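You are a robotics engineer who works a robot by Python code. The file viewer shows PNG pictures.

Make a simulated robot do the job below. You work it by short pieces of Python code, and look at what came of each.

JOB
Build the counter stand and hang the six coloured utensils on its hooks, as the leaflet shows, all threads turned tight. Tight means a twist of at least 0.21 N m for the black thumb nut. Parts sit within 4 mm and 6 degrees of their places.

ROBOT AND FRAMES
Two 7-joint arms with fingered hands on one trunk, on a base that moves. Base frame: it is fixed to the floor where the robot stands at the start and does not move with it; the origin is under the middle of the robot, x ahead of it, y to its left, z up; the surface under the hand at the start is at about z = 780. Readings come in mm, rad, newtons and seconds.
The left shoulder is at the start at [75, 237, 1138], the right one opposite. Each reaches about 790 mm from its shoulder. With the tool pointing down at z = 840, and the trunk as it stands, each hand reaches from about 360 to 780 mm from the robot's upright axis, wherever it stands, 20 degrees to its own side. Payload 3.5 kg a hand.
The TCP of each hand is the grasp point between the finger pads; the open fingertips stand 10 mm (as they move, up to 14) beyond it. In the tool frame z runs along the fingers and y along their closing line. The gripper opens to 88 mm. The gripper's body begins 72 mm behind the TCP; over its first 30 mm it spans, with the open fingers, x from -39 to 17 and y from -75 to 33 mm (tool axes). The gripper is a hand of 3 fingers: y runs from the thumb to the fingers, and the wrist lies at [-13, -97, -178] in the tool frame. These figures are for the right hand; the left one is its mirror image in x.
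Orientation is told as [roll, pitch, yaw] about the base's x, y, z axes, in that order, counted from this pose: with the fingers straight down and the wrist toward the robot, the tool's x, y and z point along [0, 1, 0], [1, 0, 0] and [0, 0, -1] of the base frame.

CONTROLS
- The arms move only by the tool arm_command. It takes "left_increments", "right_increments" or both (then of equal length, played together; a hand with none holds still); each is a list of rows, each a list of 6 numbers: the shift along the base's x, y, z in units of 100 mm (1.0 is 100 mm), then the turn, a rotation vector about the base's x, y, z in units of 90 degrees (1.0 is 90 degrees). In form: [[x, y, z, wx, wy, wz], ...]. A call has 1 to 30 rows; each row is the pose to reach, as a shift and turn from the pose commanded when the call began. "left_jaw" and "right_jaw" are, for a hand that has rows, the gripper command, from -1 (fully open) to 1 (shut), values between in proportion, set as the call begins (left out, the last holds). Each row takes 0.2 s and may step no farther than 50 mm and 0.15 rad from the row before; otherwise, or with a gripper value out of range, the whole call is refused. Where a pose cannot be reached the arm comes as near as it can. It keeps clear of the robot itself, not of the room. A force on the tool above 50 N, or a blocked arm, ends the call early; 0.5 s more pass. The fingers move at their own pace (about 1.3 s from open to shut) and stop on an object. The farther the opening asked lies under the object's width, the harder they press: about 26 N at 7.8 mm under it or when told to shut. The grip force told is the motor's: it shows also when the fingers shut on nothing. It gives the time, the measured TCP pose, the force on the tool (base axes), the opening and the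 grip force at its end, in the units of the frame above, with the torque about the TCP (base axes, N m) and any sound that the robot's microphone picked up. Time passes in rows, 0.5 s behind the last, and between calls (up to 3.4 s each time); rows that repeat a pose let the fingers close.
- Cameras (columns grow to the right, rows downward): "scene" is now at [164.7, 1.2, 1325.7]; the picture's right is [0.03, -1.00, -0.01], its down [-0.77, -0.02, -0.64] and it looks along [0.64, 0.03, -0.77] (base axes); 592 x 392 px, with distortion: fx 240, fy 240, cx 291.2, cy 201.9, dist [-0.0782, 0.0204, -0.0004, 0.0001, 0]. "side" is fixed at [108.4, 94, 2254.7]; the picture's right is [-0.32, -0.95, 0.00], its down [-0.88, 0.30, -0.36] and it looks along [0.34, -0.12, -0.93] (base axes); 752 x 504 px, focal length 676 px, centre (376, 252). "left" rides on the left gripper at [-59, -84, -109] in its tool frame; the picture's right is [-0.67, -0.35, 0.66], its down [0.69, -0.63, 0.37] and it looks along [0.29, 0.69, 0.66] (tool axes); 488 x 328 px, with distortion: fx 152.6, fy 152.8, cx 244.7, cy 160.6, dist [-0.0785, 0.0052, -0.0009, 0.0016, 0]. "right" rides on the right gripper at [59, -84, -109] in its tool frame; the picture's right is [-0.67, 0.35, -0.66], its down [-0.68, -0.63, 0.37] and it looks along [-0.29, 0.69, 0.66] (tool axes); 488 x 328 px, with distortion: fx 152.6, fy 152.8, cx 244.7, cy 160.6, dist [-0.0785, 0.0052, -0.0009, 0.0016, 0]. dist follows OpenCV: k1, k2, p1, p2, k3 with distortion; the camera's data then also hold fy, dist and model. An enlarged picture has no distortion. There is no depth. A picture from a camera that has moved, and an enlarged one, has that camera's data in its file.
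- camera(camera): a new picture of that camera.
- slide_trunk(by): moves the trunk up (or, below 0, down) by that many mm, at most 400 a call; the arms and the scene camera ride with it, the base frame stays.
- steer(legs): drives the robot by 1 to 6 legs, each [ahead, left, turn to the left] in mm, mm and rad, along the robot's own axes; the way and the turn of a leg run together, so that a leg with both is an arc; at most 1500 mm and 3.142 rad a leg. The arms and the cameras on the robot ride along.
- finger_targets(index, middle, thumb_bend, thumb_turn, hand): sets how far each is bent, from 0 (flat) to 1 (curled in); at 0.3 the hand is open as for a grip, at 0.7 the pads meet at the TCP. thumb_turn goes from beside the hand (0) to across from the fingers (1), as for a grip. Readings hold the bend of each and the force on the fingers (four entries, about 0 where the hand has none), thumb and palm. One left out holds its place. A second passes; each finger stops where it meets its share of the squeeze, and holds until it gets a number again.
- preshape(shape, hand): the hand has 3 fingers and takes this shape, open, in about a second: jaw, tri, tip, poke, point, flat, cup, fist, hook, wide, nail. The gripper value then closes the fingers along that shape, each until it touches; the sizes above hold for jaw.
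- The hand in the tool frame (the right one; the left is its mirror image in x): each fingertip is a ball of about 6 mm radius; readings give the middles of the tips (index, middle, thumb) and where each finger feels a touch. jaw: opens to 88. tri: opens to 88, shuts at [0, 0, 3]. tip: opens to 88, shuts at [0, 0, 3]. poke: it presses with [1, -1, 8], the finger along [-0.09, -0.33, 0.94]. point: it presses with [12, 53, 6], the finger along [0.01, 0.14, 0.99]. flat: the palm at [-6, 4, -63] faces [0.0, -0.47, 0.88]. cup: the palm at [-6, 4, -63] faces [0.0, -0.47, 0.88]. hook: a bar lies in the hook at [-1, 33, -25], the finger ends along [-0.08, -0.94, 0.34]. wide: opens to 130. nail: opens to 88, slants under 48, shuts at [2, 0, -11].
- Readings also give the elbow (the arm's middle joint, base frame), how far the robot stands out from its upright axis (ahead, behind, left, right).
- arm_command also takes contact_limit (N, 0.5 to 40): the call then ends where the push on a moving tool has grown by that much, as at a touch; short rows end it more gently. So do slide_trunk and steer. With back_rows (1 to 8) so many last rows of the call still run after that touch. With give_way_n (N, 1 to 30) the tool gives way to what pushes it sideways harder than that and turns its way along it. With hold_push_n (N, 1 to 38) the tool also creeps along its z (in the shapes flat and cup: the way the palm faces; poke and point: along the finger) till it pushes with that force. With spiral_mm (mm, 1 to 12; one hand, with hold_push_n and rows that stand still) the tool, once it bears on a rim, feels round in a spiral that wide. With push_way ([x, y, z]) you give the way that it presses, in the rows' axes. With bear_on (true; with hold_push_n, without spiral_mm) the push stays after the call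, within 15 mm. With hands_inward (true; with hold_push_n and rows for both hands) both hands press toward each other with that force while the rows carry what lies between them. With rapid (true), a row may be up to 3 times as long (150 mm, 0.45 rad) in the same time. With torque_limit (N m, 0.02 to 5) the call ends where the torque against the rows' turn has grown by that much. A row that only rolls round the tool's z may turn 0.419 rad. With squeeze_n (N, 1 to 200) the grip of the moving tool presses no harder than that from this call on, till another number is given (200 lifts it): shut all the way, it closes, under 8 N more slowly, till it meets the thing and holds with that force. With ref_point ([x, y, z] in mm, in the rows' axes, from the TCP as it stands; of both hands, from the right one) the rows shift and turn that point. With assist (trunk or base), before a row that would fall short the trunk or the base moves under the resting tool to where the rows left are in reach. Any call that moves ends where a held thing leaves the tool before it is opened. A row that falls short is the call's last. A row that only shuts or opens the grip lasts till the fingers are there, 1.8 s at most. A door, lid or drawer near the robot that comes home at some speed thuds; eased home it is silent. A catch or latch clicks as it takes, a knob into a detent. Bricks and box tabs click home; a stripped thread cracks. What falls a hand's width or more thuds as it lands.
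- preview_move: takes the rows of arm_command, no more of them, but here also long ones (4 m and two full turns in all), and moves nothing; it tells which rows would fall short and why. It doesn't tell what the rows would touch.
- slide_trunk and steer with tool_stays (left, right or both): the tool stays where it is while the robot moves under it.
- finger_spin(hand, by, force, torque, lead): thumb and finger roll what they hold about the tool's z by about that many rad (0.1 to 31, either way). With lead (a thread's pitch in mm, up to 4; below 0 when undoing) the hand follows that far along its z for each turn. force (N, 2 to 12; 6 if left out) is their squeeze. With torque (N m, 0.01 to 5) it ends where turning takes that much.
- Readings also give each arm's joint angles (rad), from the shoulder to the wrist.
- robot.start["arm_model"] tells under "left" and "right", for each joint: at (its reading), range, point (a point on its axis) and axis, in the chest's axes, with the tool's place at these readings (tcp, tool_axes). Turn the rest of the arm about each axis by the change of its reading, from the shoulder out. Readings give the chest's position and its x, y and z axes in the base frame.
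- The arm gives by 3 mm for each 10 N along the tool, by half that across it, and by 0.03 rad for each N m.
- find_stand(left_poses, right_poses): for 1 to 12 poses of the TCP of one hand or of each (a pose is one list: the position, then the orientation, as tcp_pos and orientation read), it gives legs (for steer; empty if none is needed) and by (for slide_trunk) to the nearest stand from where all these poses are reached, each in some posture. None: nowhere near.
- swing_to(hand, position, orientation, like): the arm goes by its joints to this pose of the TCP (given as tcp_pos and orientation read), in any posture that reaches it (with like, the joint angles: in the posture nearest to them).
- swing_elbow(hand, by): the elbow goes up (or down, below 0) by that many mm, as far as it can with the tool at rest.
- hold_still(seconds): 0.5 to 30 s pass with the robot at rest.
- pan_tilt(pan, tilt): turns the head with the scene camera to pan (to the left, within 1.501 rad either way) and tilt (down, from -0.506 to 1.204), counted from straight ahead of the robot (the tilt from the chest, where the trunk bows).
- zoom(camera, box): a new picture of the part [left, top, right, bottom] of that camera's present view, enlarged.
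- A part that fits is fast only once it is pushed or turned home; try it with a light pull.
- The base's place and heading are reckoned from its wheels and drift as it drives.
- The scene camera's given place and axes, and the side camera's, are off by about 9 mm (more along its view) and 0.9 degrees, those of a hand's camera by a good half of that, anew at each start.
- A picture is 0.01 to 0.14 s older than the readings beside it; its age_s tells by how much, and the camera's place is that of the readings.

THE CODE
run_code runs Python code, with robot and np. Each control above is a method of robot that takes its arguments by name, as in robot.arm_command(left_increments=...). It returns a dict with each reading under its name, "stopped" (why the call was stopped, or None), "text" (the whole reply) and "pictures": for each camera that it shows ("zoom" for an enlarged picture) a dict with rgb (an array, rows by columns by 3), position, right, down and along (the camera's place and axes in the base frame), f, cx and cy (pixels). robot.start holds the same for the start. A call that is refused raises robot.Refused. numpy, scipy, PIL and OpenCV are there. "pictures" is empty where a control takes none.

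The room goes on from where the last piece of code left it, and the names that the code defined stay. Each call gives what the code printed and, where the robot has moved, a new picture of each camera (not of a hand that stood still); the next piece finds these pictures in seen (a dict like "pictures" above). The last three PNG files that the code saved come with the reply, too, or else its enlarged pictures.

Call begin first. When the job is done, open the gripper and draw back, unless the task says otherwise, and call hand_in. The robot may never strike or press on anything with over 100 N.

Request:
begin()

```text
The code runs in /workdir/runs/start0.
time_s: 0.0
left_tcp_pos: [552.6, 93.7, 1021.0]
left_orientation: [0.002, 0.002, 0.001]
left_wrist_force: [0.0, -1.1, -0.1]
left_wrist_torque: [-0.01, -0.02, 0.02]
left_finger_gap: 87.5
left_grip_force: 0.1
left_shape: jaw
left_bend: [0.3, 0.3, 0.3, 0.97]
left_finger forces: [0.0, 0.1, 0.0, 0.0, 0.1, 0.1]
left_fingertips: [[-4.9, 49.4, 3.0], [9.2, 49.8, 3.9], [-0.1, -49.9, 0.3]]
left_joint angles: [1.082, -0.271, 0.192, 1.827, 0.661, -2.63, 1.072]
left_elbow: [290.7, 115.6, 966.1]
right_tcp_pos: [379.3, -412.7, 1100.9]
right_orientation: [0.002, 0.003, 0.002]
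right_wrist_force: [-0.2, -0.6, -0.3]
right_wrist_torque: [0.05, 0.0, -0.02]
right_finger_gap: 87.6
right_grip_force: 0.1
right_shape: jaw
right_bend: [0.3, 0.3, 0.3, 0.97]
right_finger forces: [0.1, 0.1, 0.0, 0.1, 0.0, 0.0]
right_fingertips: [[5.5, 49.4, 2.3], [-9.0, 50.2, 2.6], [-0.1, -50.2, 1.4]]
right_joint angles: [0.805, 2.505, -0.702, 2.21, 2.358, -0.745, 0.422]
right_elbow: [4.2, -441.3, 1345.4]
trunk travel left (down, up): [-213.0, 242.0]
robot x, y, heading: [-2.0, -1.7, 0.004]
stands out: [616.0, 230.0, 317.0, 514.0]
chest position: [19.6, -1.1, 1135.4]
chest axes: [[0.9876, 0.0002, -0.157], [0.0, 1.0, 0.0015], [0.157, -0.0015, 0.9876]]
head pan, tilt: [0.035, 0.724]
at 0 s; pictures: scene, right, left, side
```

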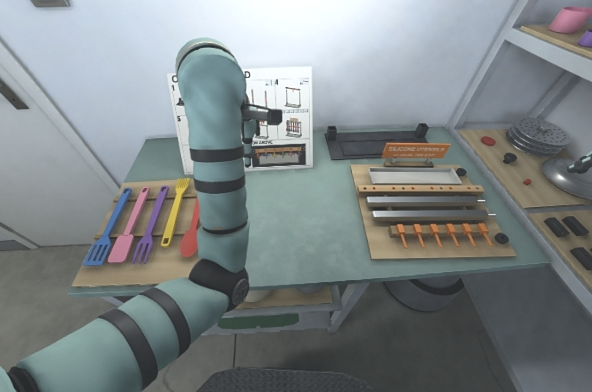

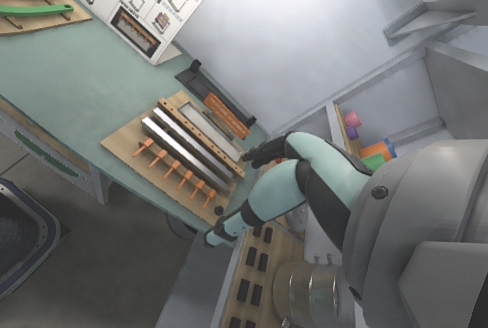

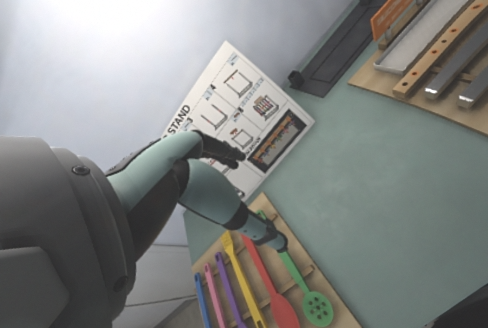

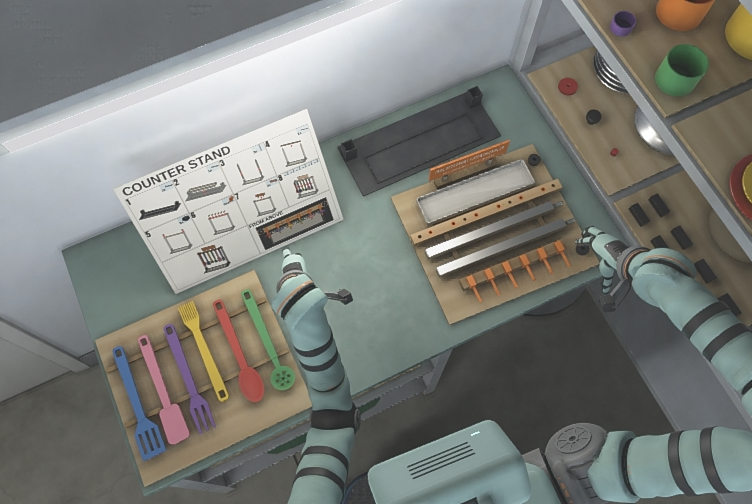

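```python
from PIL import Image
import os
def sv(p,name,scale=1):
    im=Image.fromarray(np.asarray(p['rgb']).astype(np.uint8))
    if scale!=1: im=im.resize((int(im.width*scale),int(im.height*scale)),Image.LANCZOS)
    im.save(name)
r=robot.zoom(camera='side',box=[105,100,355,300])
print(r['text']); print(r['pictures']['zoom']['rgb'].shape)
sv(r['pictures']['zoom'],'a.png')
r=robot.zoom(camera='side',box=[320,70,610,330])
sv(r['pictures']['zoom'],'b.png')
print(robot.start.keys())
print(robot.start['arm_model'])
```

```text
2.52 times; it has an f, cx and cy of its own
(504, 752, 3)
dict_keys(['stopped', 'text', 'time_s', 'left_tcp_pos', 'left_orientation', 'left_wrist_force', 'left_wrist_torque', 'left_finger_gap', 'left_grip_force', 'left_shape', 'left_bend', 'left_finger forces', 'left_fingertips', 'left_joint angles', 'left_elbow', 'right_tcp_pos', 'right_orientation', 'right_wrist_force', 'right_wrist_torque', 'right_finger_gap', 'right_grip_force', 'right_shape', 'right_bend', 'right_finger forces', 'right_fingertips', 'right_joint angles', 'right_elbow', 'trunk travel left (down, up)', 'robot x, y, heading', 'stands out', 'chest position', 'chest axes', 'head pan, tilt', 'pictures', 'arm_model'])
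{'left': {'at': [1.08176, -0.26983, 0.19286, 1.82771, 0.66165, -2.63039, 1.07146], 'range': [[-1.15192, 2.96706], [-0.40143, 2.56563], [-2.56563, 2.56563], [0.03491, 2.51327], [-2.86234, 2.86234], [-2.86234, 2.86234], [-3.00197, 3.00197]], 'point': [[37.1, 174.7, 0.6], [54.7, 239.0, 10.6], [121.9, 202.9, -37.7], [294.8, 116.2, -126.4], [351.0, 106.1, -49.4], [417.7, 109.5, 133.2], [457.3, 109.5, 95.1]], 'axis': [[0.0005, -0.9558, -0.2941], [0.4676, -0.2597, 0.8449], [-0.7446, 0.3994, 0.5349], [-0.378, -0.9127, 0.1554], [-0.3431, -0.0179, -0.9391], [-0.8874, -0.4152, -0.2005], [-0.7207, 0.0008, 0.6932]], 'slides': [False, False, False, False, False, False, False], 'tcp': [541.5, 96.6, -27.0], 'tool_axes': [[-0.0003, 1.0, -0.0015], [0.9874, 0.0005, 0.1584], [0.1584, -0.0014, -0.9874]]}, 'right': {'at': [0.80495, 2.50525, -0.7018, 2.20906, 2.35759, -0.74508, 0.42307], 'range': [[-1.15192, 2.96706], [-0.40143, 2.56563], [-2.56563, 2.56563], [0.03491, 2.51327], [-2.86234, 2.86234], [-2.86234, 2.86234], [-3.00197, 3.00197]], 'point': [[37.0, -171.3, 1.1], [51.3, -236.9, 7.1], [12.6, -295.3, 64.0], [-51.7, -440.7, 205.5], [43.6, -448.4, 212.7], [234.3, -421.8, 186.1], [273.9, -421.8, 148.0]], 'axis': [[-0.001, -0.9549, 0.2969], [-0.6915, -0.2139, -0.69], [-0.4289, -0.647, 0.6304], [0.0025, 0.697, 0.7171], [0.9811, 0.1372, -0.1368], [0.6076, -0.7891, -0.0903], [0.72, 0.0, -0.6939]], 'slides': [False, False, False, False, False, False, False], 'tcp': [358.0, -409.1, 25.8], 'tool_axes': [[-0.0009, 1.0, -0.001], [0.9875, 0.0011, 0.1574], [0.1574, -0.0008, -0.9875]]}}
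at 0 s; pictures: a.png, b.png
```

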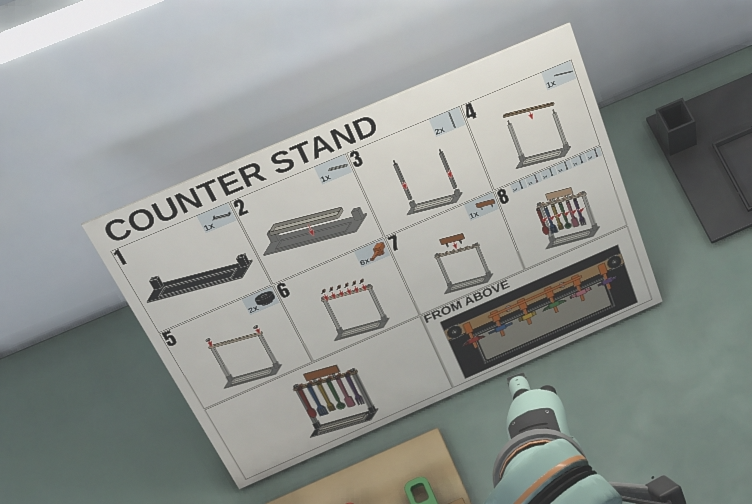

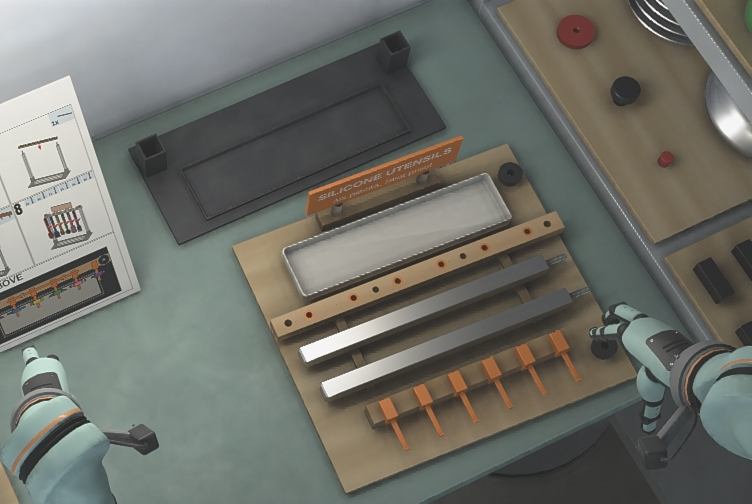

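```python
def Z(cam,box,name):
    r=robot.zoom(camera=cam,box=box)
    sv(r['pictures']['zoom'],name)
    return r['pictures']['zoom']
Z('side',[120,150,240,230],'a.png')
Z('side',[220,115,340,215],'b.png')
Z('side',[235,185,345,260],'c.png')
```

```text
at 0 s; pictures: a.png, b.png, c.png
```

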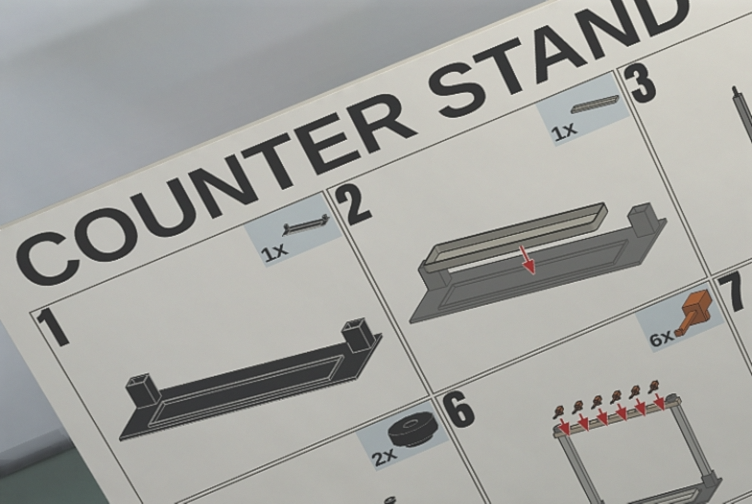

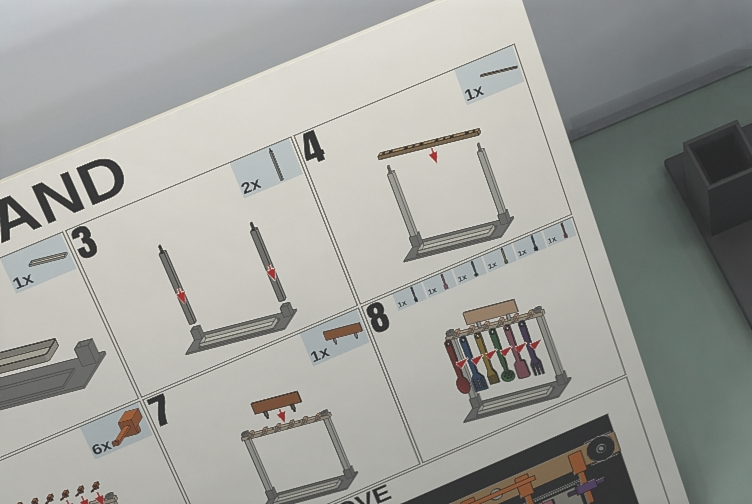

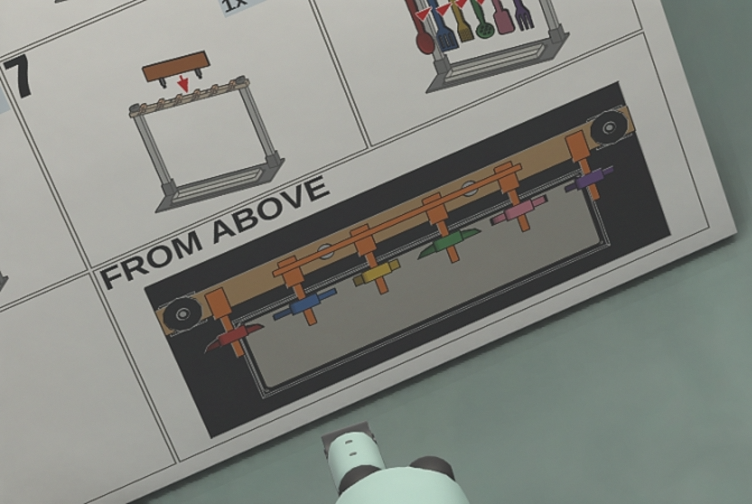

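```python
Z('side',[140,200,260,290],'a.png')
Z('side',[90,270,310,490],'b.png')
Z('side',[440,210,600,320],'c.png')
```

```text
at 0 s; pictures: a.png, b.png, c.png
```

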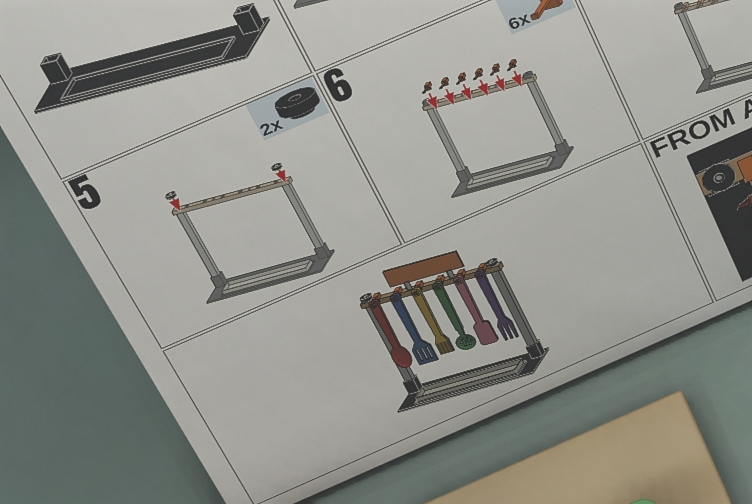

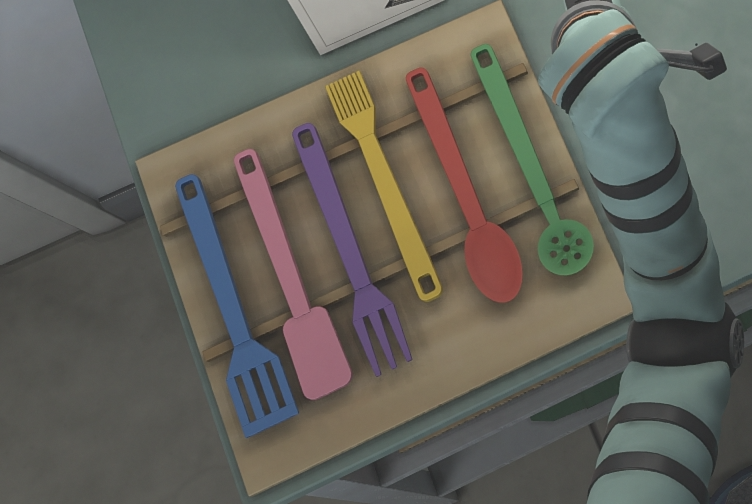

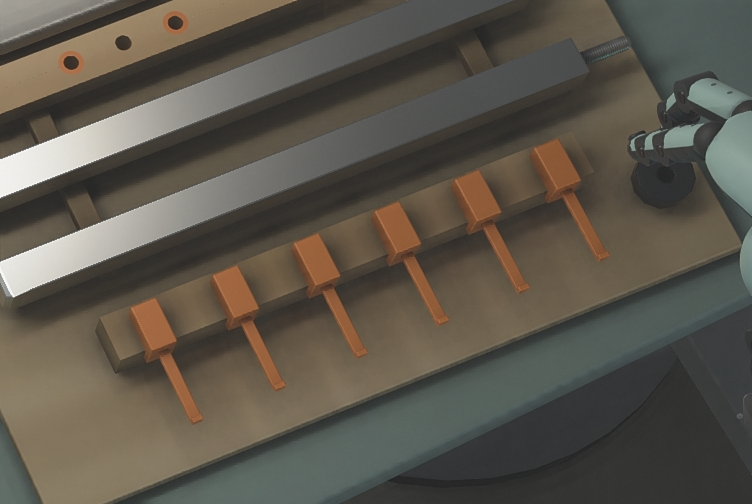

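```python
Z('scene',[320,110,520,270],'a.png')
Z('scene',[370,200,520,270],'b.png')
Z('scene',[350,130,490,210],'c.png')
```

```text
at 0 s; pictures: a.png, b.png, c.png
```

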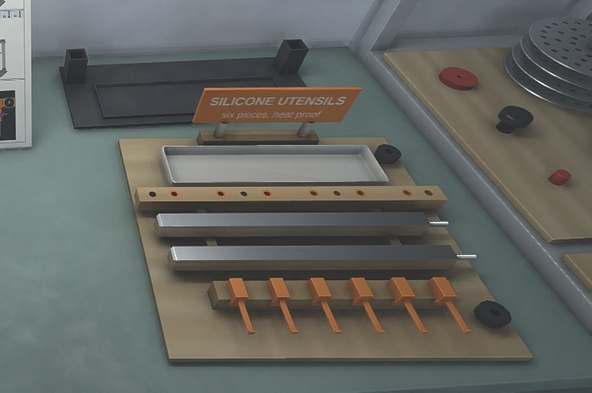

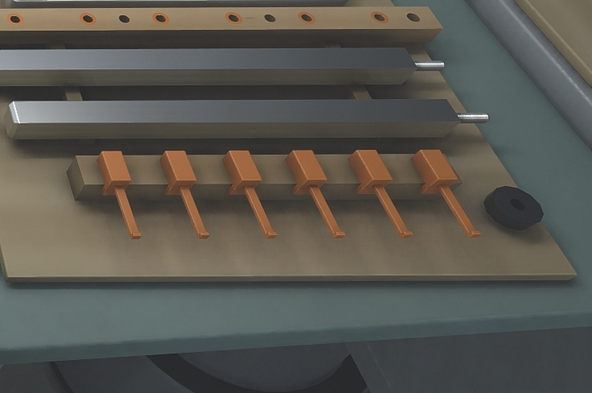

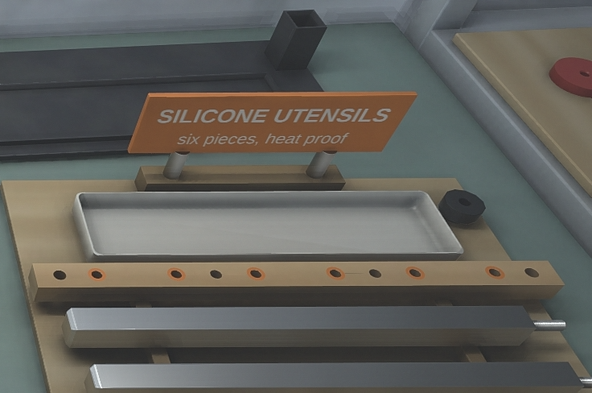

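```python
import cv2
P0=robot.start['pictures']
for k,v in P0.items():
    print(k,{a:(b if a!='rgb' else b.shape) for a,b in v.items()})
def camR(p): return np.array([p['right'],p['down'],p['along']],float).T
def ray(p,u,v):
    K=np.array([[p['f'],0,p['cx']],[0,p.get('fy',p['f']),p['cy']],[0,0,1.]])
    d=p.get('dist')
    if d is not None:
        xy=cv2.undistortPointsIter(np.array([[[u,v]]],float),K,np.array(d,float),None,None,(3,100,1e-9))[0,0]
    else: xy=[(u-p['cx'])/p['f'],(v-p['cy'])/p['f']]
    D=camR(p)@np.array([xy[0],xy[1],1.]); return np.array(p['position'],float),D/np.linalg.norm(D)
def onz(p,u,v,z):
    o,d=ray(p,u,v); return o+d*(z-o[2])/d[2]
def tri(*obs):
    A=np.zeros((3,3));b=np.zeros(3);rs=[ray(*o) for o in obs]
    for o,d in rs:
        M=np.eye(3)-np.outer(d,d);A+=M;b+=M@o
    X=np.linalg.solve(A,b)
    return X,[round(float(np.linalg.norm(np.cross(X-o,d))),1) for o,d in rs]
def proj(p,X):
    X=np.atleast_2d(np.array(X,float))
    c=(X-np.array(p['position']))@camR(p)
    K=np.array([[p['f'],0,p['cx']],[0,p.get('fy',p['f']),p['cy']],[0,0,1.]])
    d=p.get('dist')
    uv,_=cv2.projectPoints(c,np.zeros(3),np.zeros(3),K,np.array(d,float) if d is not None else None)
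    return uv[:,0]
np.set_printoptions(precision=1,suppress=True,linewidth=160)
zs=Z('side',[320,70,610,330],'a.png'); zc=Z('scene',[320,110,520,270],'b.png')
print({a:(b if a!='rgb' else b.shape) for a,b in zs.items()})
pairs={'board FL':((346,491),(168,360)),'board BL':((233,246),(119,140)),'base FL':((180,243),(75,128)),'sockL':((149,145),(75,52)),'sockR':((394,42),(293,44)),'nut back':((510,172),(387,151)),'nut front':((604,346),(492,311)),'barholeL':((288,323),(153,194)),'barholeR':((546,224),(428,192)),'stud1':((565,258),(448,224)),'stud2':((588,292),(476,257)),'hook1tip':((406,448),(251,333)),'hook6tip':((577,380),(467,331)),'signTL':((309,189),(204,88)),'signTR':((463,138),(362,87))}
for k,(a,b) in pairs.items(): print(k,*tri((zs,*a),(zc,*b)))
s=P0['side']
for k,uv in {'table FL':(143,494),'table BL':(63,249),'table BR':(510,65),'table F':(520,325),'leaflet BL':(177,292),'leaflet BR':(343,219),'ub FL':(141,483),'ub BR':(255,271),'ub BL':(96,339)}.items(): print(k,onz(s,*uv,780))
```

```text
scene {'position': array([1.6470e+02, 1.2000e+00, 1.3257e+03]), 'right': array([ 0.0341, -0.9994, -0.0069]), 'down': array([-0.7713, -0.0219, -0.6362]), 'along': array([ 0.6356,  0.027 , -0.7715]), 'f': 240.0, 'cx': 291.2, 'cy': 201.9, 'fy': 240.0, 'dist': array([-0.0782,  0.0204, -0.0004,  0.0001,  0.    ]), 'model': 'radial', 'age_s': 0.07, 'rgb': (392, 592, 3)}
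right {'position': array([ 295.7, -352.5, 1211.2]), 'right': array([ 0.3504, -0.6718,  0.6526]), 'down': array([-0.6297, -0.6848, -0.3668]), 'along': array([ 0.6933, -0.2824, -0.6629]), 'f': 152.6, 'cx': 244.7, 'cy': 160.6, 'fy': 152.8, 'dist': array([-0.0785,  0.0052, -0.0009,  0.0016,  0.    ]), 'model': 'radial', 'age_s': 0.092, 'rgb': (328, 488, 3)}
left {'position': array([ 467.9,   34.8, 1130.2]), 'right': array([-0.3496, -0.6683, -0.6567]), 'down': array([-0.6302,  0.6864, -0.3631]), 'along': array([ 0.6933,  0.2868, -0.6611]), 'f': 152.6, 'cx': 244.7, 'cy': 160.6, 'fy': 152.8, 'dist': array([-0.0785,  0.0052, -0.0009,  0.0016,  0.    ]), 'model': 'radial', 'age_s': 0.078, 'rgb': (328, 488, 3)}
side {'position': array([ 108.4,   94. , 2254.7]), 'right': array([-0.3211, -0.947 ,  0.    ]), 'down': array([-0.8836,  0.2996, -0.3598]), 'along': array([ 0.3408, -0.1155, -0.933 ]), 'f': 676.3, 'cx': 376.0, 'cy': 252.0, 'age_s': 0.09, 'rgb': (504, 752, 3)}
{'position': array([ 108.4,   94. , 2254.7]), 'right': array([-0.3, -0.9,  0. ]), 'down': array([-0.9,  0.3, -0.4]), 'along': array([ 0.3, -0.1, -0.9]), 'f': 1310.9, 'cx': 203.5, 'cy': 352.8, 'age_s': 0.09, 'rgb': (504, 752, 3)}
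board FL [ 433.1 -187.2  779.3] [3.1, 3.1]
board BL [ 761.9 -167.6  797.9] [1.7, 1.7]
base FL [ 787.5 -107.4  796.6] [1.8, 1.8]
sockL [ 902.1 -107.9  847.7] [3.3, 3.3]
sockR [ 948.3 -451.1  838.2] [3.8, 3.8]
nut back [ 743.6 -528.9  803.9] [2.2, 2.2]
nut front [ 495.5 -542.7  796.1] [0.3, 0.3]
barholeL [ 634.8 -190.3  823.3] [0.5, 0.5]
barholeR [ 658.3 -537.5  813.8] [2.5, 2.5]
stud1 [ 611.  -542.8  808. ] [2.2, 2.2]
stud2 [ 560.7 -549.4  809.1] [1.8, 1.8]
hook1tip [ 451.1 -266.2  810.7] [1.5, 1.5]
hook6tip [ 462.2 -488.7  810.4] [1.0, 1.0]
signTL [ 762.3 -260.   888.5] [1.5, 1.5]
signTR [ 764.3 -456.8  893. ] [2.8, 2.8]
table FL [296.3 535.6 780. ]
table BL [889.5 603.  780. ]
table BR [1031.1 -588.9  780. ]
table F [ 377.1 -338.2  780. ]
leaflet BL [700.3 373.5 780. ]
leaflet BR [752.1 -41.2 780. ]
ub FL [318.7 535.2 780. ]
ub BR [692.3 191.5 780. ]
ub BL [650.6 568.5 780. ]
at 0 s; pictures: a.png, b.png
```

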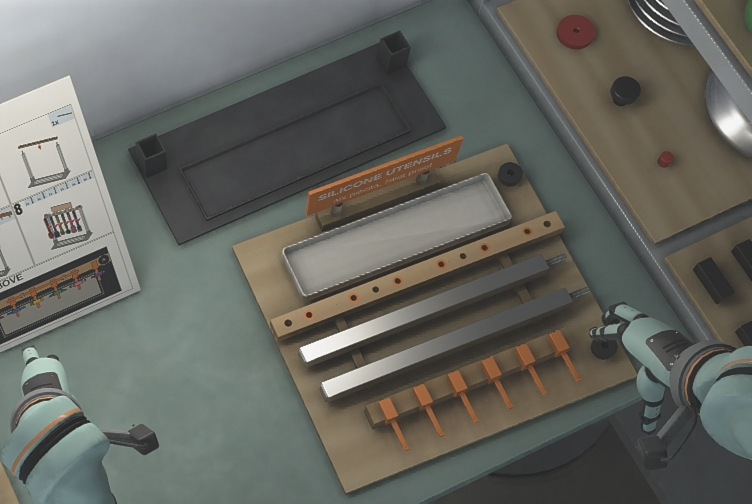

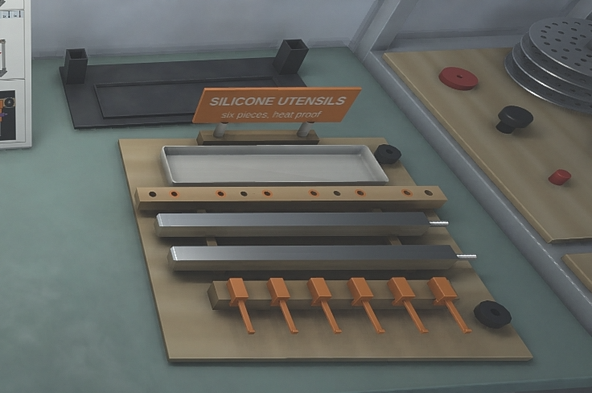

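```python
r=robot.pan_tilt(pan=0.0,tilt=1.2)
print(r['text'])
p=robot.camera(camera='scene')['pictures']['scene']; sv(p,'a.png',2); pdn=p
for P in ([920,-280,1120,0,0,0],[920,-450,1120,0,0,0],[900,-110,1120,0,0,0],[850,-280,800,0,0,0]):
    print(P, robot.find_stand(right_poses=[P])['text'])
Z('side',[330,330,752,504],'b.png')
```

```text
time_s: 1.3
left_tcp_pos: [552.8, 93.6, 1021.5]
left_orientation: [0.002, 0.002, 0.001]
left_wrist_force: [0.5, 0.2, 0.7]
left_wrist_torque: [-0.03, 0.02, -0.03]
left_finger_gap: 87.5
left_grip_force: 0.1
left_shape: jaw
left_bend: [0.3, 0.3, 0.3, 0.97]
left_finger forces: [0.0, 0.0, 0.0, 0.0, 0.0, 0.0]
left_fingertips: [[-4.9, 49.4, 3.0], [9.2, 49.8, 3.9], [-0.1, -49.9, 0.3]]
left_joint angles: [1.084, -0.271, 0.194, 1.826, 0.661, -2.632, 1.072]
left_elbow: [290.6, 113.0, 966.9]
right_tcp_pos: [379.6, -412.8, 1101.1]
right_orientation: [0.004, 0.004, 0.002]
right_wrist_force: [0.7, 0.2, 0.4]
right_wrist_torque: [-0.02, -0.01, 0.01]
right_finger_gap: 87.6
right_grip_force: 0.0
right_shape: jaw
right_bend: [0.3, 0.3, 0.3, 0.97]
right_finger forces: [0.0, 0.1, 0.1, 0.0, 0.0, 0.0]
right_fingertips: [[5.5, 49.4, 2.3], [-9.0, 50.2, 2.6], [-0.1, -50.2, 1.4]]
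right_joint angles: [0.805, 2.503, -0.7, 2.206, 2.36, -0.749, 0.422]
right_elbow: [4.2, -441.3, 1345.4]
trunk travel left (down, up): [-213.0, 242.0]
robot x, y, heading: [-2.0, -1.7, 0.004]
stands out: [617.0, 230.0, 317.0, 514.0]
chest position: [19.6, -1.1, 1135.4]
chest axes: [[0.9876, 0.0002, -0.157], [0.0, 1.0, 0.0015], [0.157, -0.0015, 0.9876]]
head pan, tilt: [0.0, 1.201]
[920, -280, 1120, 0, 0, 0] legs: [[150.0, -150.0, 0.0], [0.0, 0.0, 1.571]]
by: 100.0
[920, -450, 1120, 0, 0, 0] legs: [[150.0, -375.0, 0.0], [0.0, 0.0, 1.047]]
by: 0.0
[900, -110, 1120, 0, 0, 0] legs: [[150.0, -150.0, 0.0], [0.0, 0.0, 1.571]]
by: 0.0
[850, -280, 800, 0, 0, 0] legs: [[75.0, -75.0, 0.0], [0.0, 0.0, 0.262]]
by: -200.0
at 1 s; pictures: scene, side, a.png, b.png
```

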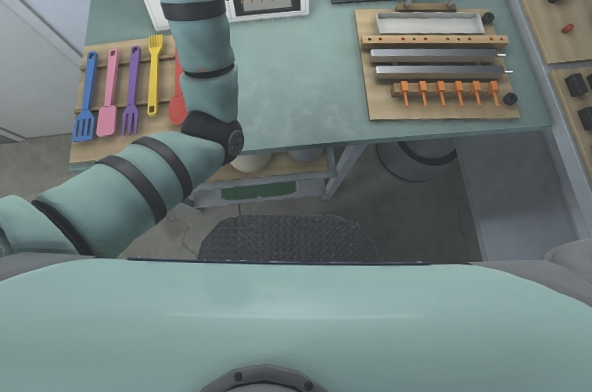

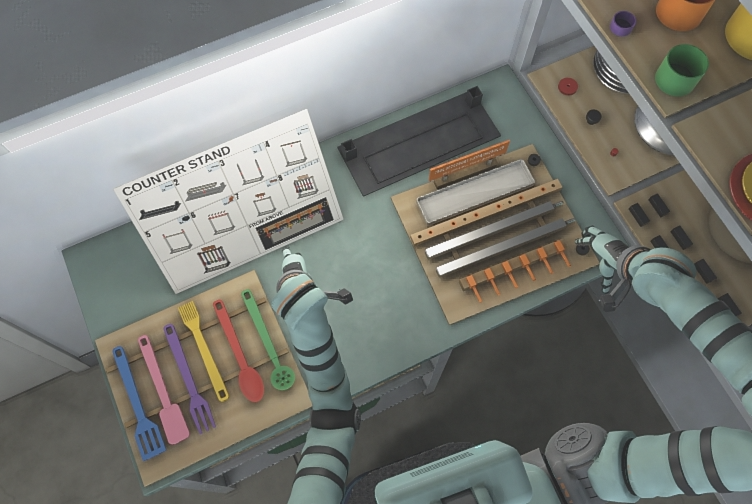

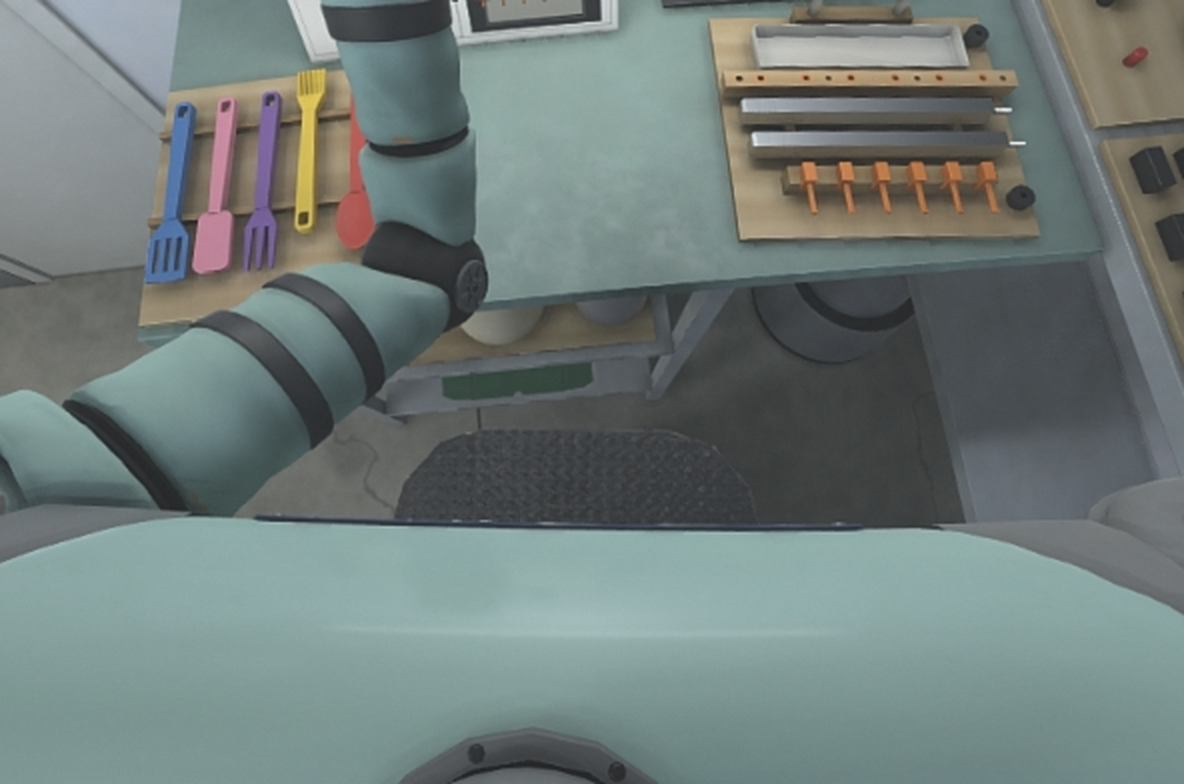

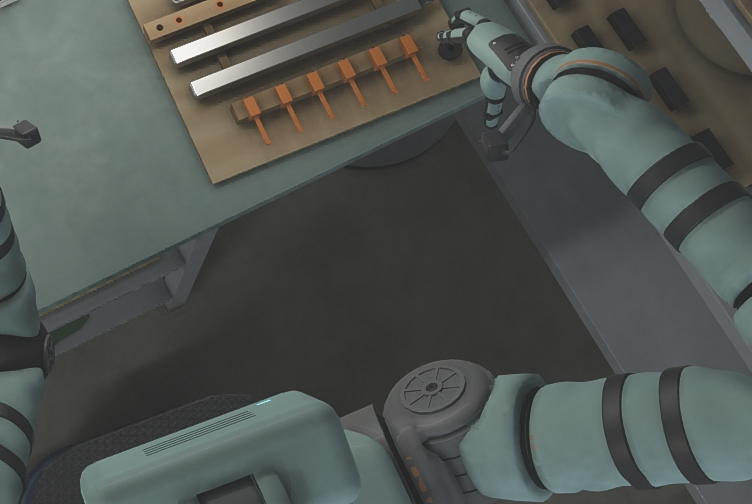

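```python
print({a:(b if a!='rgb' else b.shape) for a,b in pdn.items()})
for z in (200,250,300,350):
    print(z,[onz(pdn,u/2,v/2,z) for u,v in [(480,430),(680,430),(755,510),(397,505)]])
print('cart floor',onz(pdn,652/2,398/2,0),onz(pdn,400/2,420/2,0))
print('cart', tri((pdn,652/2,398/2),(s,330+178*422/752,330+308*422/752-54)))
print('shelf floor',onz(pdn,912/2,280/2,0),onz(pdn,970/2,520/2,0))
print('bin',onz(pdn,840/2,362/2,0))
print('table front',onz(pdn,140/2,340/2,780),onz(pdn,1098/2,252/2,780))
print('board',onz(pdn,738/2,239/2,785),onz(pdn,1040/2,236/2,785),onz(pdn,710/2,19/2,785))
r=robot.pan_tilt(pan=-1.0,tilt=1.0)
sv(r['pictures']['scene'] if r['pictures'] else robot.camera(camera='scene')['pictures']['scene'],'a.png',2)
r=robot.pan_tilt(pan=1.0,tilt=1.0)
sv(r['pictures']['scene'] if r['pictures'] else robot.camera(camera='scene')['pictures']['scene'],'b.png',2)
r=robot.pan_tilt(pan=0,tilt=0.7)
```

```text
{'position': array([ 126.2,   -2. , 1293.9]), 'right': array([-0., -1., -0.]), 'down': array([-1. ,  0. , -0.2]), 'along': array([ 0.2,  0. , -1. ]), 'f': 240.0, 'cx': 291.2, 'cy': 201.9, 'fy': 240.0, 'dist': array([-0.1,  0. , -0. ,  0. ,  0. ]), 'model': 'radial', 'age_s': 0.09, 'rgb': (392, 592, 3)}
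200 [array([299.7, 236.5, 200. ]), array([ 299.6, -226. ,  200. ]), array([ 116.6, -389.4,  200. ]), array([127.4, 419.3, 200. ])]
250 [array([291.8, 225.6, 250. ]), array([ 291.6, -215.8,  250. ]), array([ 117. , -371.7,  250. ]), array([127.3, 400.1, 250. ])]
300 [array([283.8, 214.7, 300. ]), array([ 283.7, -205.5,  300. ]), array([ 117.5, -353.9,  300. ]), array([127.3, 380.8, 300. ])]
350 [array([275.9, 203.8, 350. ]), array([ 275.8, -195.3,  350. ]), array([ 117.9, -336.2,  350. ]), array([127.2, 361.6, 350. ])]
cart floor [ 421.  -192.8    0. ] [358.9 505.2   0. ]
cart (array([ 171.8,  -26.2, 1098.9]), [4.7, 4.7])
shelf floor [  788.7 -1001.7     0. ] [   77.5 -1064.      0. ]
bin [ 527. -740.    0.]
table front [315.1 529.4 780. ] [ 433.  -654.9  780. ]
board [ 436.5 -186.7  785. ] [ 450.9 -576.2  785. ] [ 782.9 -178.7  785. ]
at 7 s; pictures: scene, side, a.png, b.png
```

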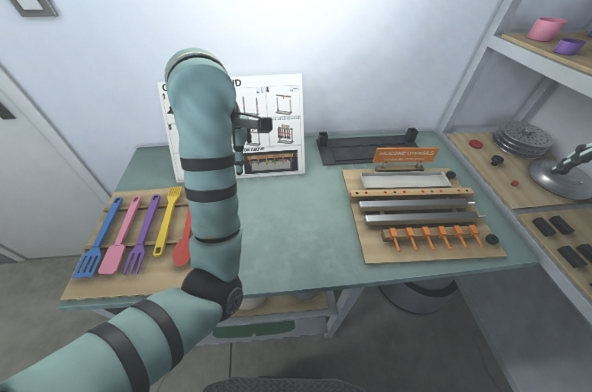

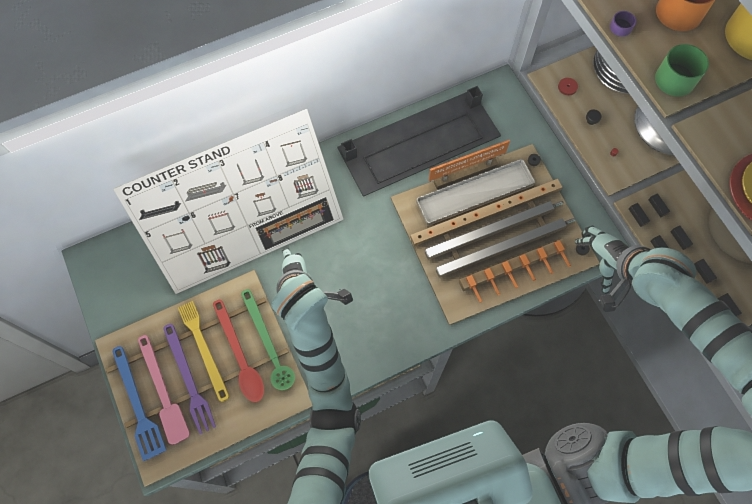

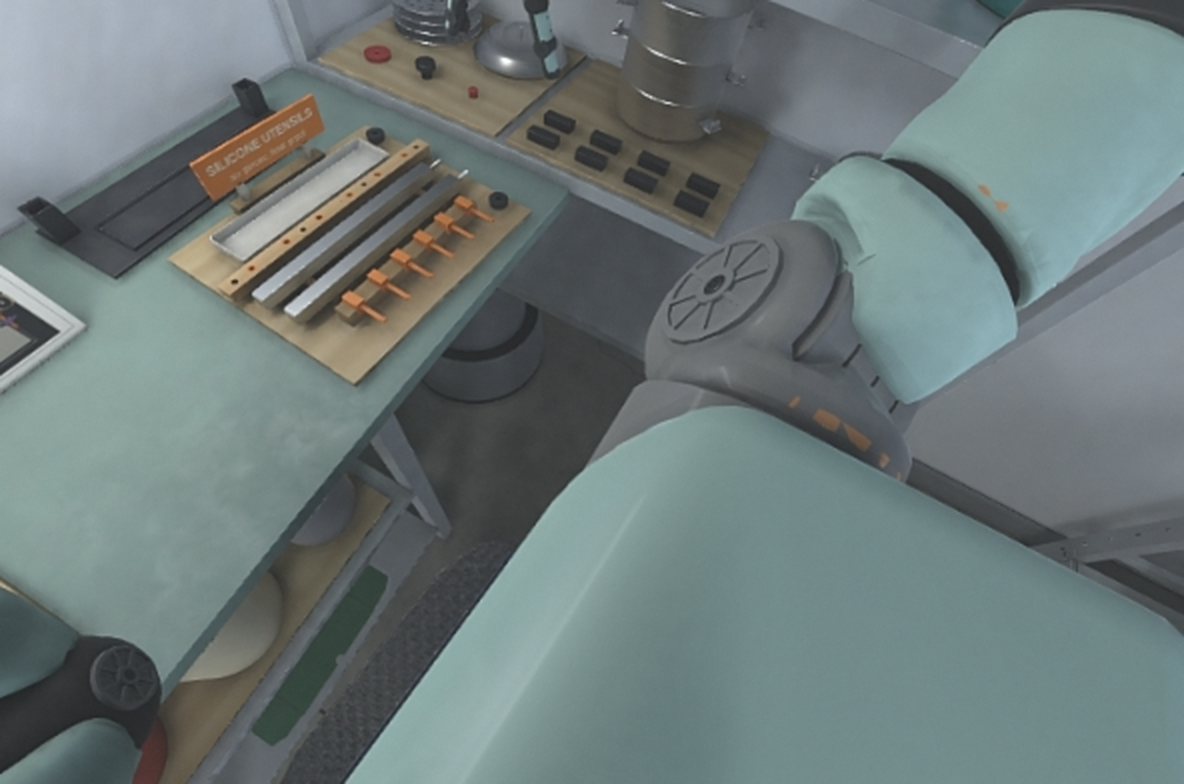

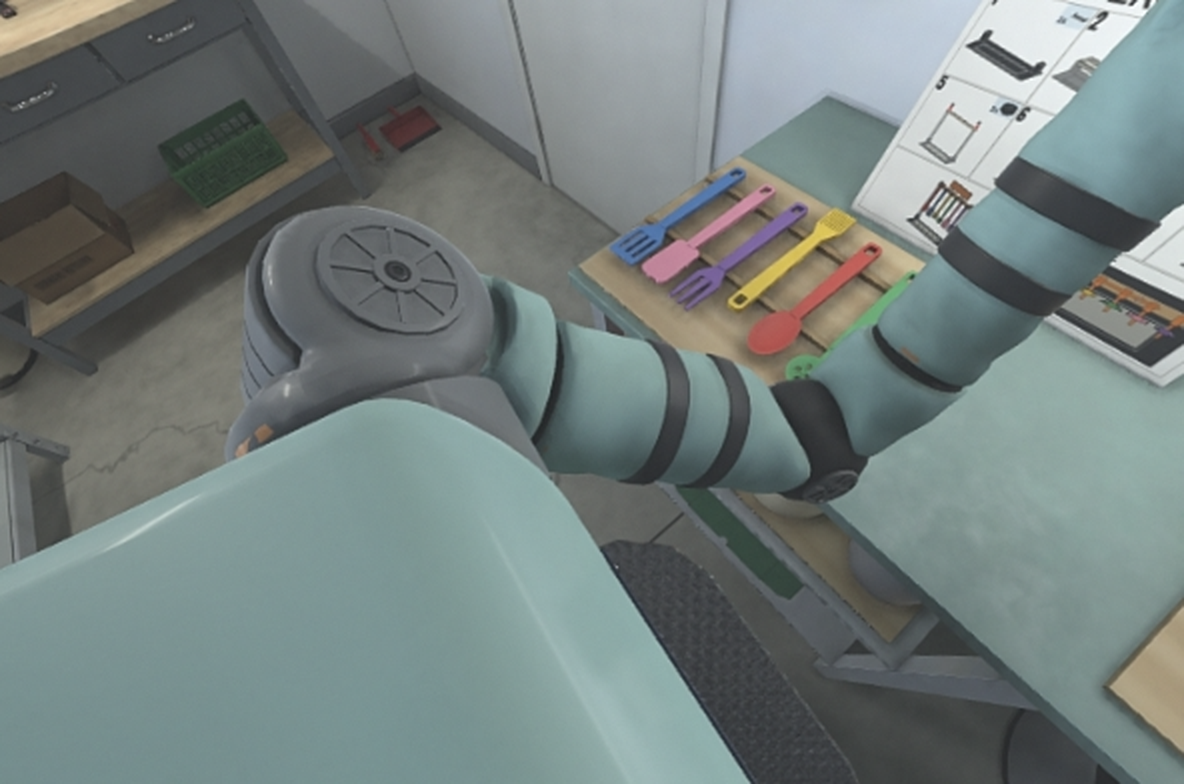

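```python
from scipy.spatial.transform import Rotation as Ro
from scipy.optimize import least_squares
R0=np.array([[0,1,0],[1,0,0],[0,0,-1.]]).T
def RM(rpy): return Ro.from_euler('xyz',rpy).as_matrix()@R0
def RPY(R): return Ro.from_matrix(R@R0.T).as_euler('xyz')
def rot(ax,deg):
    ax={'x':[1,0,0],'y':[0,1,0],'z':[0,0,1]}.get(ax,ax) if isinstance(ax,str) else ax
    ax=np.array(ax,float); return Ro.from_rotvec(ax/np.linalg.norm(ax)*np.radians(deg)).as_matrix()
def Yaw(d): return rot('z',d)@R0
ST={}
def upd(r):
    for k,v in r.items():
        if k not in('pictures','text'): ST[k]=v
    return r
upd(r)
def pose(h): return np.array(ST[h+'_tcp_pos'],float),RM(ST[h+'_orientation'])
def brief(h=None,r=None):
    for hh in ([h] if h else ['left','right']):
        print(f"{hh}: p={np.array(ST[hh+'_tcp_pos'])} rpy={np.degrees(ST[hh+'_orientation'])} F={np.array(ST[hh+'_wrist_force'])} T={list(ST[hh+'_wrist_torque'])} gap={ST[hh+'_finger_gap']} grip={ST[hh+'_grip_force']} el={np.array(ST[hh+'_elbow'])} q={[round(float(x),2) for x in ST[hh+'_joint angles']]}")
    if ST.get('stopped'): print('STOPPED:',ST['stopped'])
AM=robot.start['arm_model']
def chest(st=None):
    st=st or ST
    return np.array(st['chest position'],float),np.array(st['chest axes'],float).T
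def rodr(a,t):
    K=np.array([[0,-a[2],a[1]],[a[2],0,-a[0]],[-a[1],a[0],0]]); return np.eye(3)+np.sin(t)*K+(1-np.cos(t))*K@K
AMn={h:dict(at=np.array(m['at']),rng=np.array(m['range']),pt=np.array(m['point']),ax=np.array([np.array(a)/np.linalg.norm(a) for a in m['axis']]),tcp=np.array(m['tcp']),R=Ro.from_matrix(np.array(m['tool_axes']).T).as_matrix()) for h,m in AM.items()}
def fk(h,q,ch=None):
    m=AMn[h]; c,C=ch or chest()
    R=C.copy(); t=c.copy(); pts=[];axs=[]
    for i in range(7):
        pts.append(R@m['pt'][i]+t); axs.append(R@m['ax'][i])
        Ri=rodr(m['ax'][i],q[i]-m['at'][i]); t=t+R@(m['pt'][i]-Ri@m['pt'][i]); R=R@Ri
    return R@m['tcp']+t,R@m['R'],np.array(pts),np.array(axs)
for h in('left','right'):
    p,R,pts,_=fk(h,ST[h+'_joint angles']); print(p,RPY(R),pts)
print(ST.keys())
zs=Z('side',[320,70,520,204],'a.png')
zs2=Z('side',[230,170,470,410],'b.png')
```

```text
[ 550.    95.7 1023.6] [0. 0. 0.] [[  56.3  173.6 1130.4]
 [  75.3  237.9 1137.6]
 [ 134.   201.8 1079.4]
 [ 290.8  115.   964.5]
 [ 358.5  104.9 1031.7]
 [ 453.2  108.2 1201.4]
 [ 486.2  108.3 1157.5]]
[ 377.5 -410.7 1104.9] [-0. -0.  0.] [[  56.3 -172.4 1130.4]
 [  71.4 -238.  1134. ]
 [  42.1 -296.5 1196.2]
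 [   0.8 -442.1 1345.8]
 [  96.1 -449.9 1338.3]
 [ 280.5 -423.4 1282.7]
 [ 313.6 -423.4 1238.8]]
dict_keys(['stopped', 'time_s', 'left_tcp_pos', 'left_orientation', 'left_wrist_force', 'left_wrist_torque', 'left_finger_gap', 'left_grip_force', 'left_shape', 'left_bend', 'left_finger forces', 'left_fingertips', 'left_joint angles', 'left_elbow', 'right_tcp_pos', 'right_orientation', 'right_wrist_force', 'right_wrist_torque', 'right_finger_gap', 'right_grip_force', 'right_shape', 'right_bend', 'right_finger forces', 'right_fingertips', 'right_joint angles', 'right_elbow', 'trunk travel left (down, up)', 'robot x, y, heading', 'stands out', 'chest position', 'chest axes', 'head pan, tilt'])
at 7 s; pictures: a.png, b.png
```

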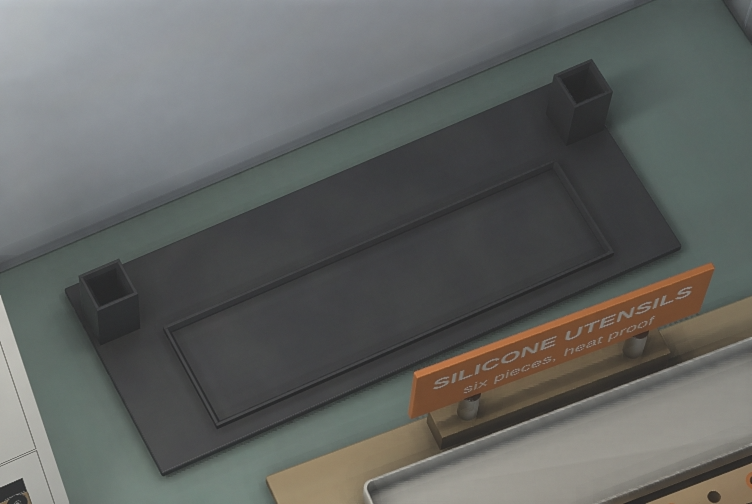

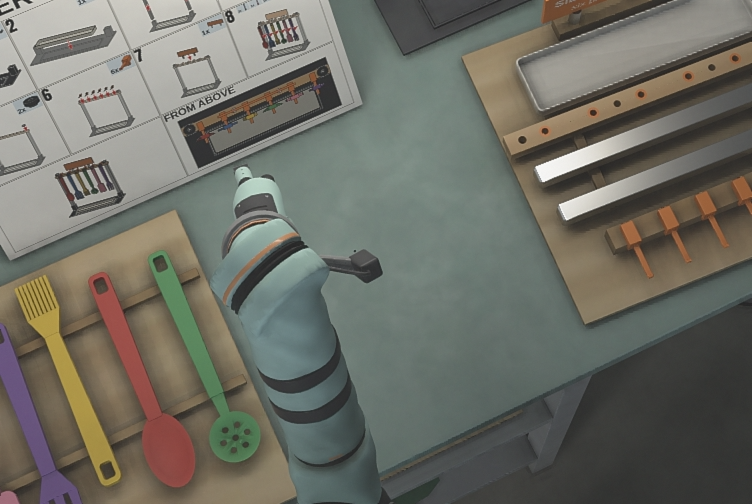

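```python
A=[onz(zs,*uv,785) for uv in [(66,289),(163,471),(680,244)]]
print(A,np.linalg.norm(A[0]-A[1]),np.linalg.norm(A[1]-A[2]))
B=[onz(zs,*uv,790) for uv in [(164,328),(217,425),(613,251),(557,162)]]
print(B,np.linalg.norm(B[0]-B[1]),np.linalg.norm(B[1]-B[2]))
print('sock',onz(zs,107,283,830),onz(zs,582,81,830))
for k,uv in dict(rbFL=(587,322),rbBL=(462,56),lbBR=(175,211),lbR=(296,500),leafBR=(363,103),leafBL=(12,258),tf1=(385,472),tf2=(750,298)).items(): print(k,onz(zs2,*uv,782))

def rows_to(h,wps,step=40,astep=0.13,start=None):
    p0,Rs=start or pose(h); rows=[]; pp,Rp=p0,Rs
    for (p,R) in wps:
        p=np.array(p,float) if p is not None else pp; R=Rp if R is None else R
        rv=Ro.from_matrix(R@Rp.T).as_rotvec()
        n=max(1,int(np.ceil(max(np.linalg.norm(p-pp)/step,np.linalg.norm(rv)/astep))))
        for i in range(1,n+1):
            pi=pp+(p-pp)*i/n; Ri=Ro.from_rotvec(rv*i/n).as_matrix()@Rp
            rows.append(list((pi-p0)/100)+list(Ro.from_matrix(Ri@Rs.T).as_rotvec()/(np.pi/2)))
        pp,Rp=p,R
    return [[float(x) for x in r] for r in rows]
def prev(h,wps):
    rows=rows_to(h,wps,step=4000,astep=1.5)
    return robot.preview_move(**{h+'_increments':rows})['text']
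def move(h,p=None,R=None,step=40,astep=0.13,jaw=None,quiet=False,hold=0,**kw):
    p0,Rs=pose(h); p=p0 if p is None else np.array(p,float); R=Rs if R is None else R
    while True:
        rows=rows_to(h,[(p,R)],step,astep); last=len(rows)+hold<=30
        rows=rows+[rows[-1]]*hold if last else rows[:min(30,max(1,len(rows)-1))]
        a={h+'_increments':rows}
        if jaw is not None: a[h+'_jaw']=jaw
        r=upd(robot.arm_command(**a,**kw))
        if r['stopped'] or last: break
    if not quiet: brief(h)
    elif r['stopped']: print('STOPPED',r['stopped'])
    global LAST; LAST=r
    return r
print(prev('left',[([480,330,1100],Yaw(0))]))
```

```text
[array([940.3, -87.4, 785. ]), array([ 793.7, -106.1,  785. ]), array([ 841.9, -483.7,  785. ])] 147.82418982576917 380.6218758175046
[array([ 889.3, -138.6,  790. ]), array([ 811.3, -148.6,  790. ]), array([ 848.7, -437.7,  790. ]), array([ 924.4, -427.8,  790. ])] 78.62165939900596 291.53995385490055
sock [ 910.6 -108.   830. ] [ 954.8 -452.1  830. ]
rbFL [ 430.3 -191.4  782. ]
rbBL [ 770.1 -168.3  782. ]
lbBR [693.3 192.6 782. ]
lbR [350.9 156.9 782. ]
leafBR [750.5 -42.8 782. ]
leafBL [697.7 374.3 782. ]
tf1 [348.6  62.1 782. ]
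tf2 [ 398.9 -366.9  782. ]
every row is in reach
left fingertips at the last pose, as now bent (base frame): [[528.0, 326.0, 1100.0], [529.0, 340.0, 1099.0], [429.0, 331.0, 1101.0]]
at 7 s; pictures: scene, side
```

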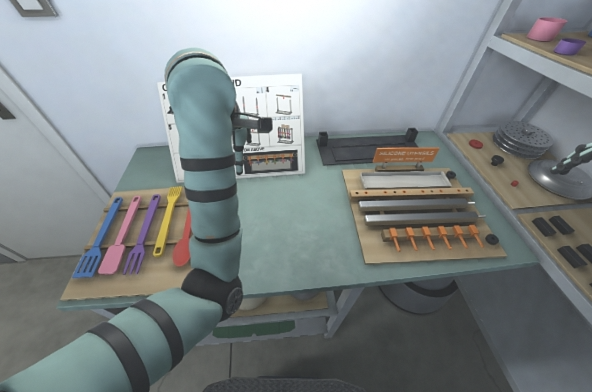

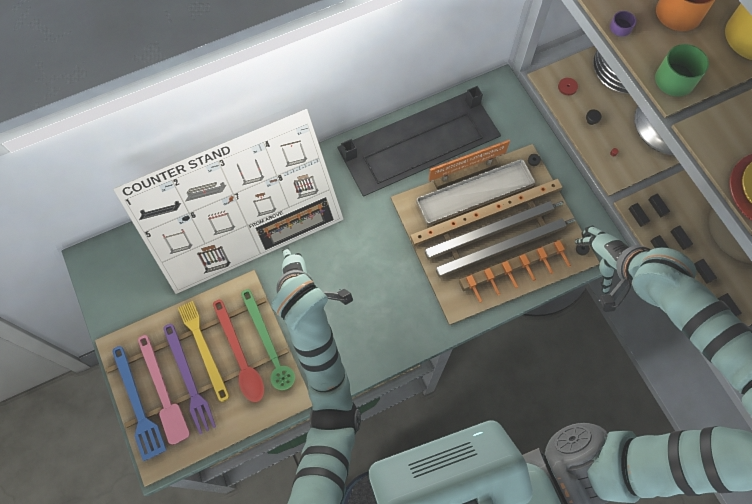

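```python
move('left',[450,400,1080],Yaw(-20))
r=upd(robot.pan_tilt(pan=0.15,tilt=0.5))
p=robot.camera(camera='scene')['pictures']['scene']
print(proj(p,[[750,-43,780],[698,374,780]]))
```

```text
left: p=[ 448.6  401.8 1079.6] rpy=[ -0.2   0.  -19.9] F=[-0.7 -0.5  0. ] T=[0.0, 0.03, 0.01] gap=87.5 grip=0.1 el=[ 142.3  528.8 1098.7] q=[0.44, 1.39, 0.33, 1.93, 2.13, -1.87, 0.72]
[[338.9 233.2]
 [213.  232.9]]
at 12 s; pictures: scene, left, side
```

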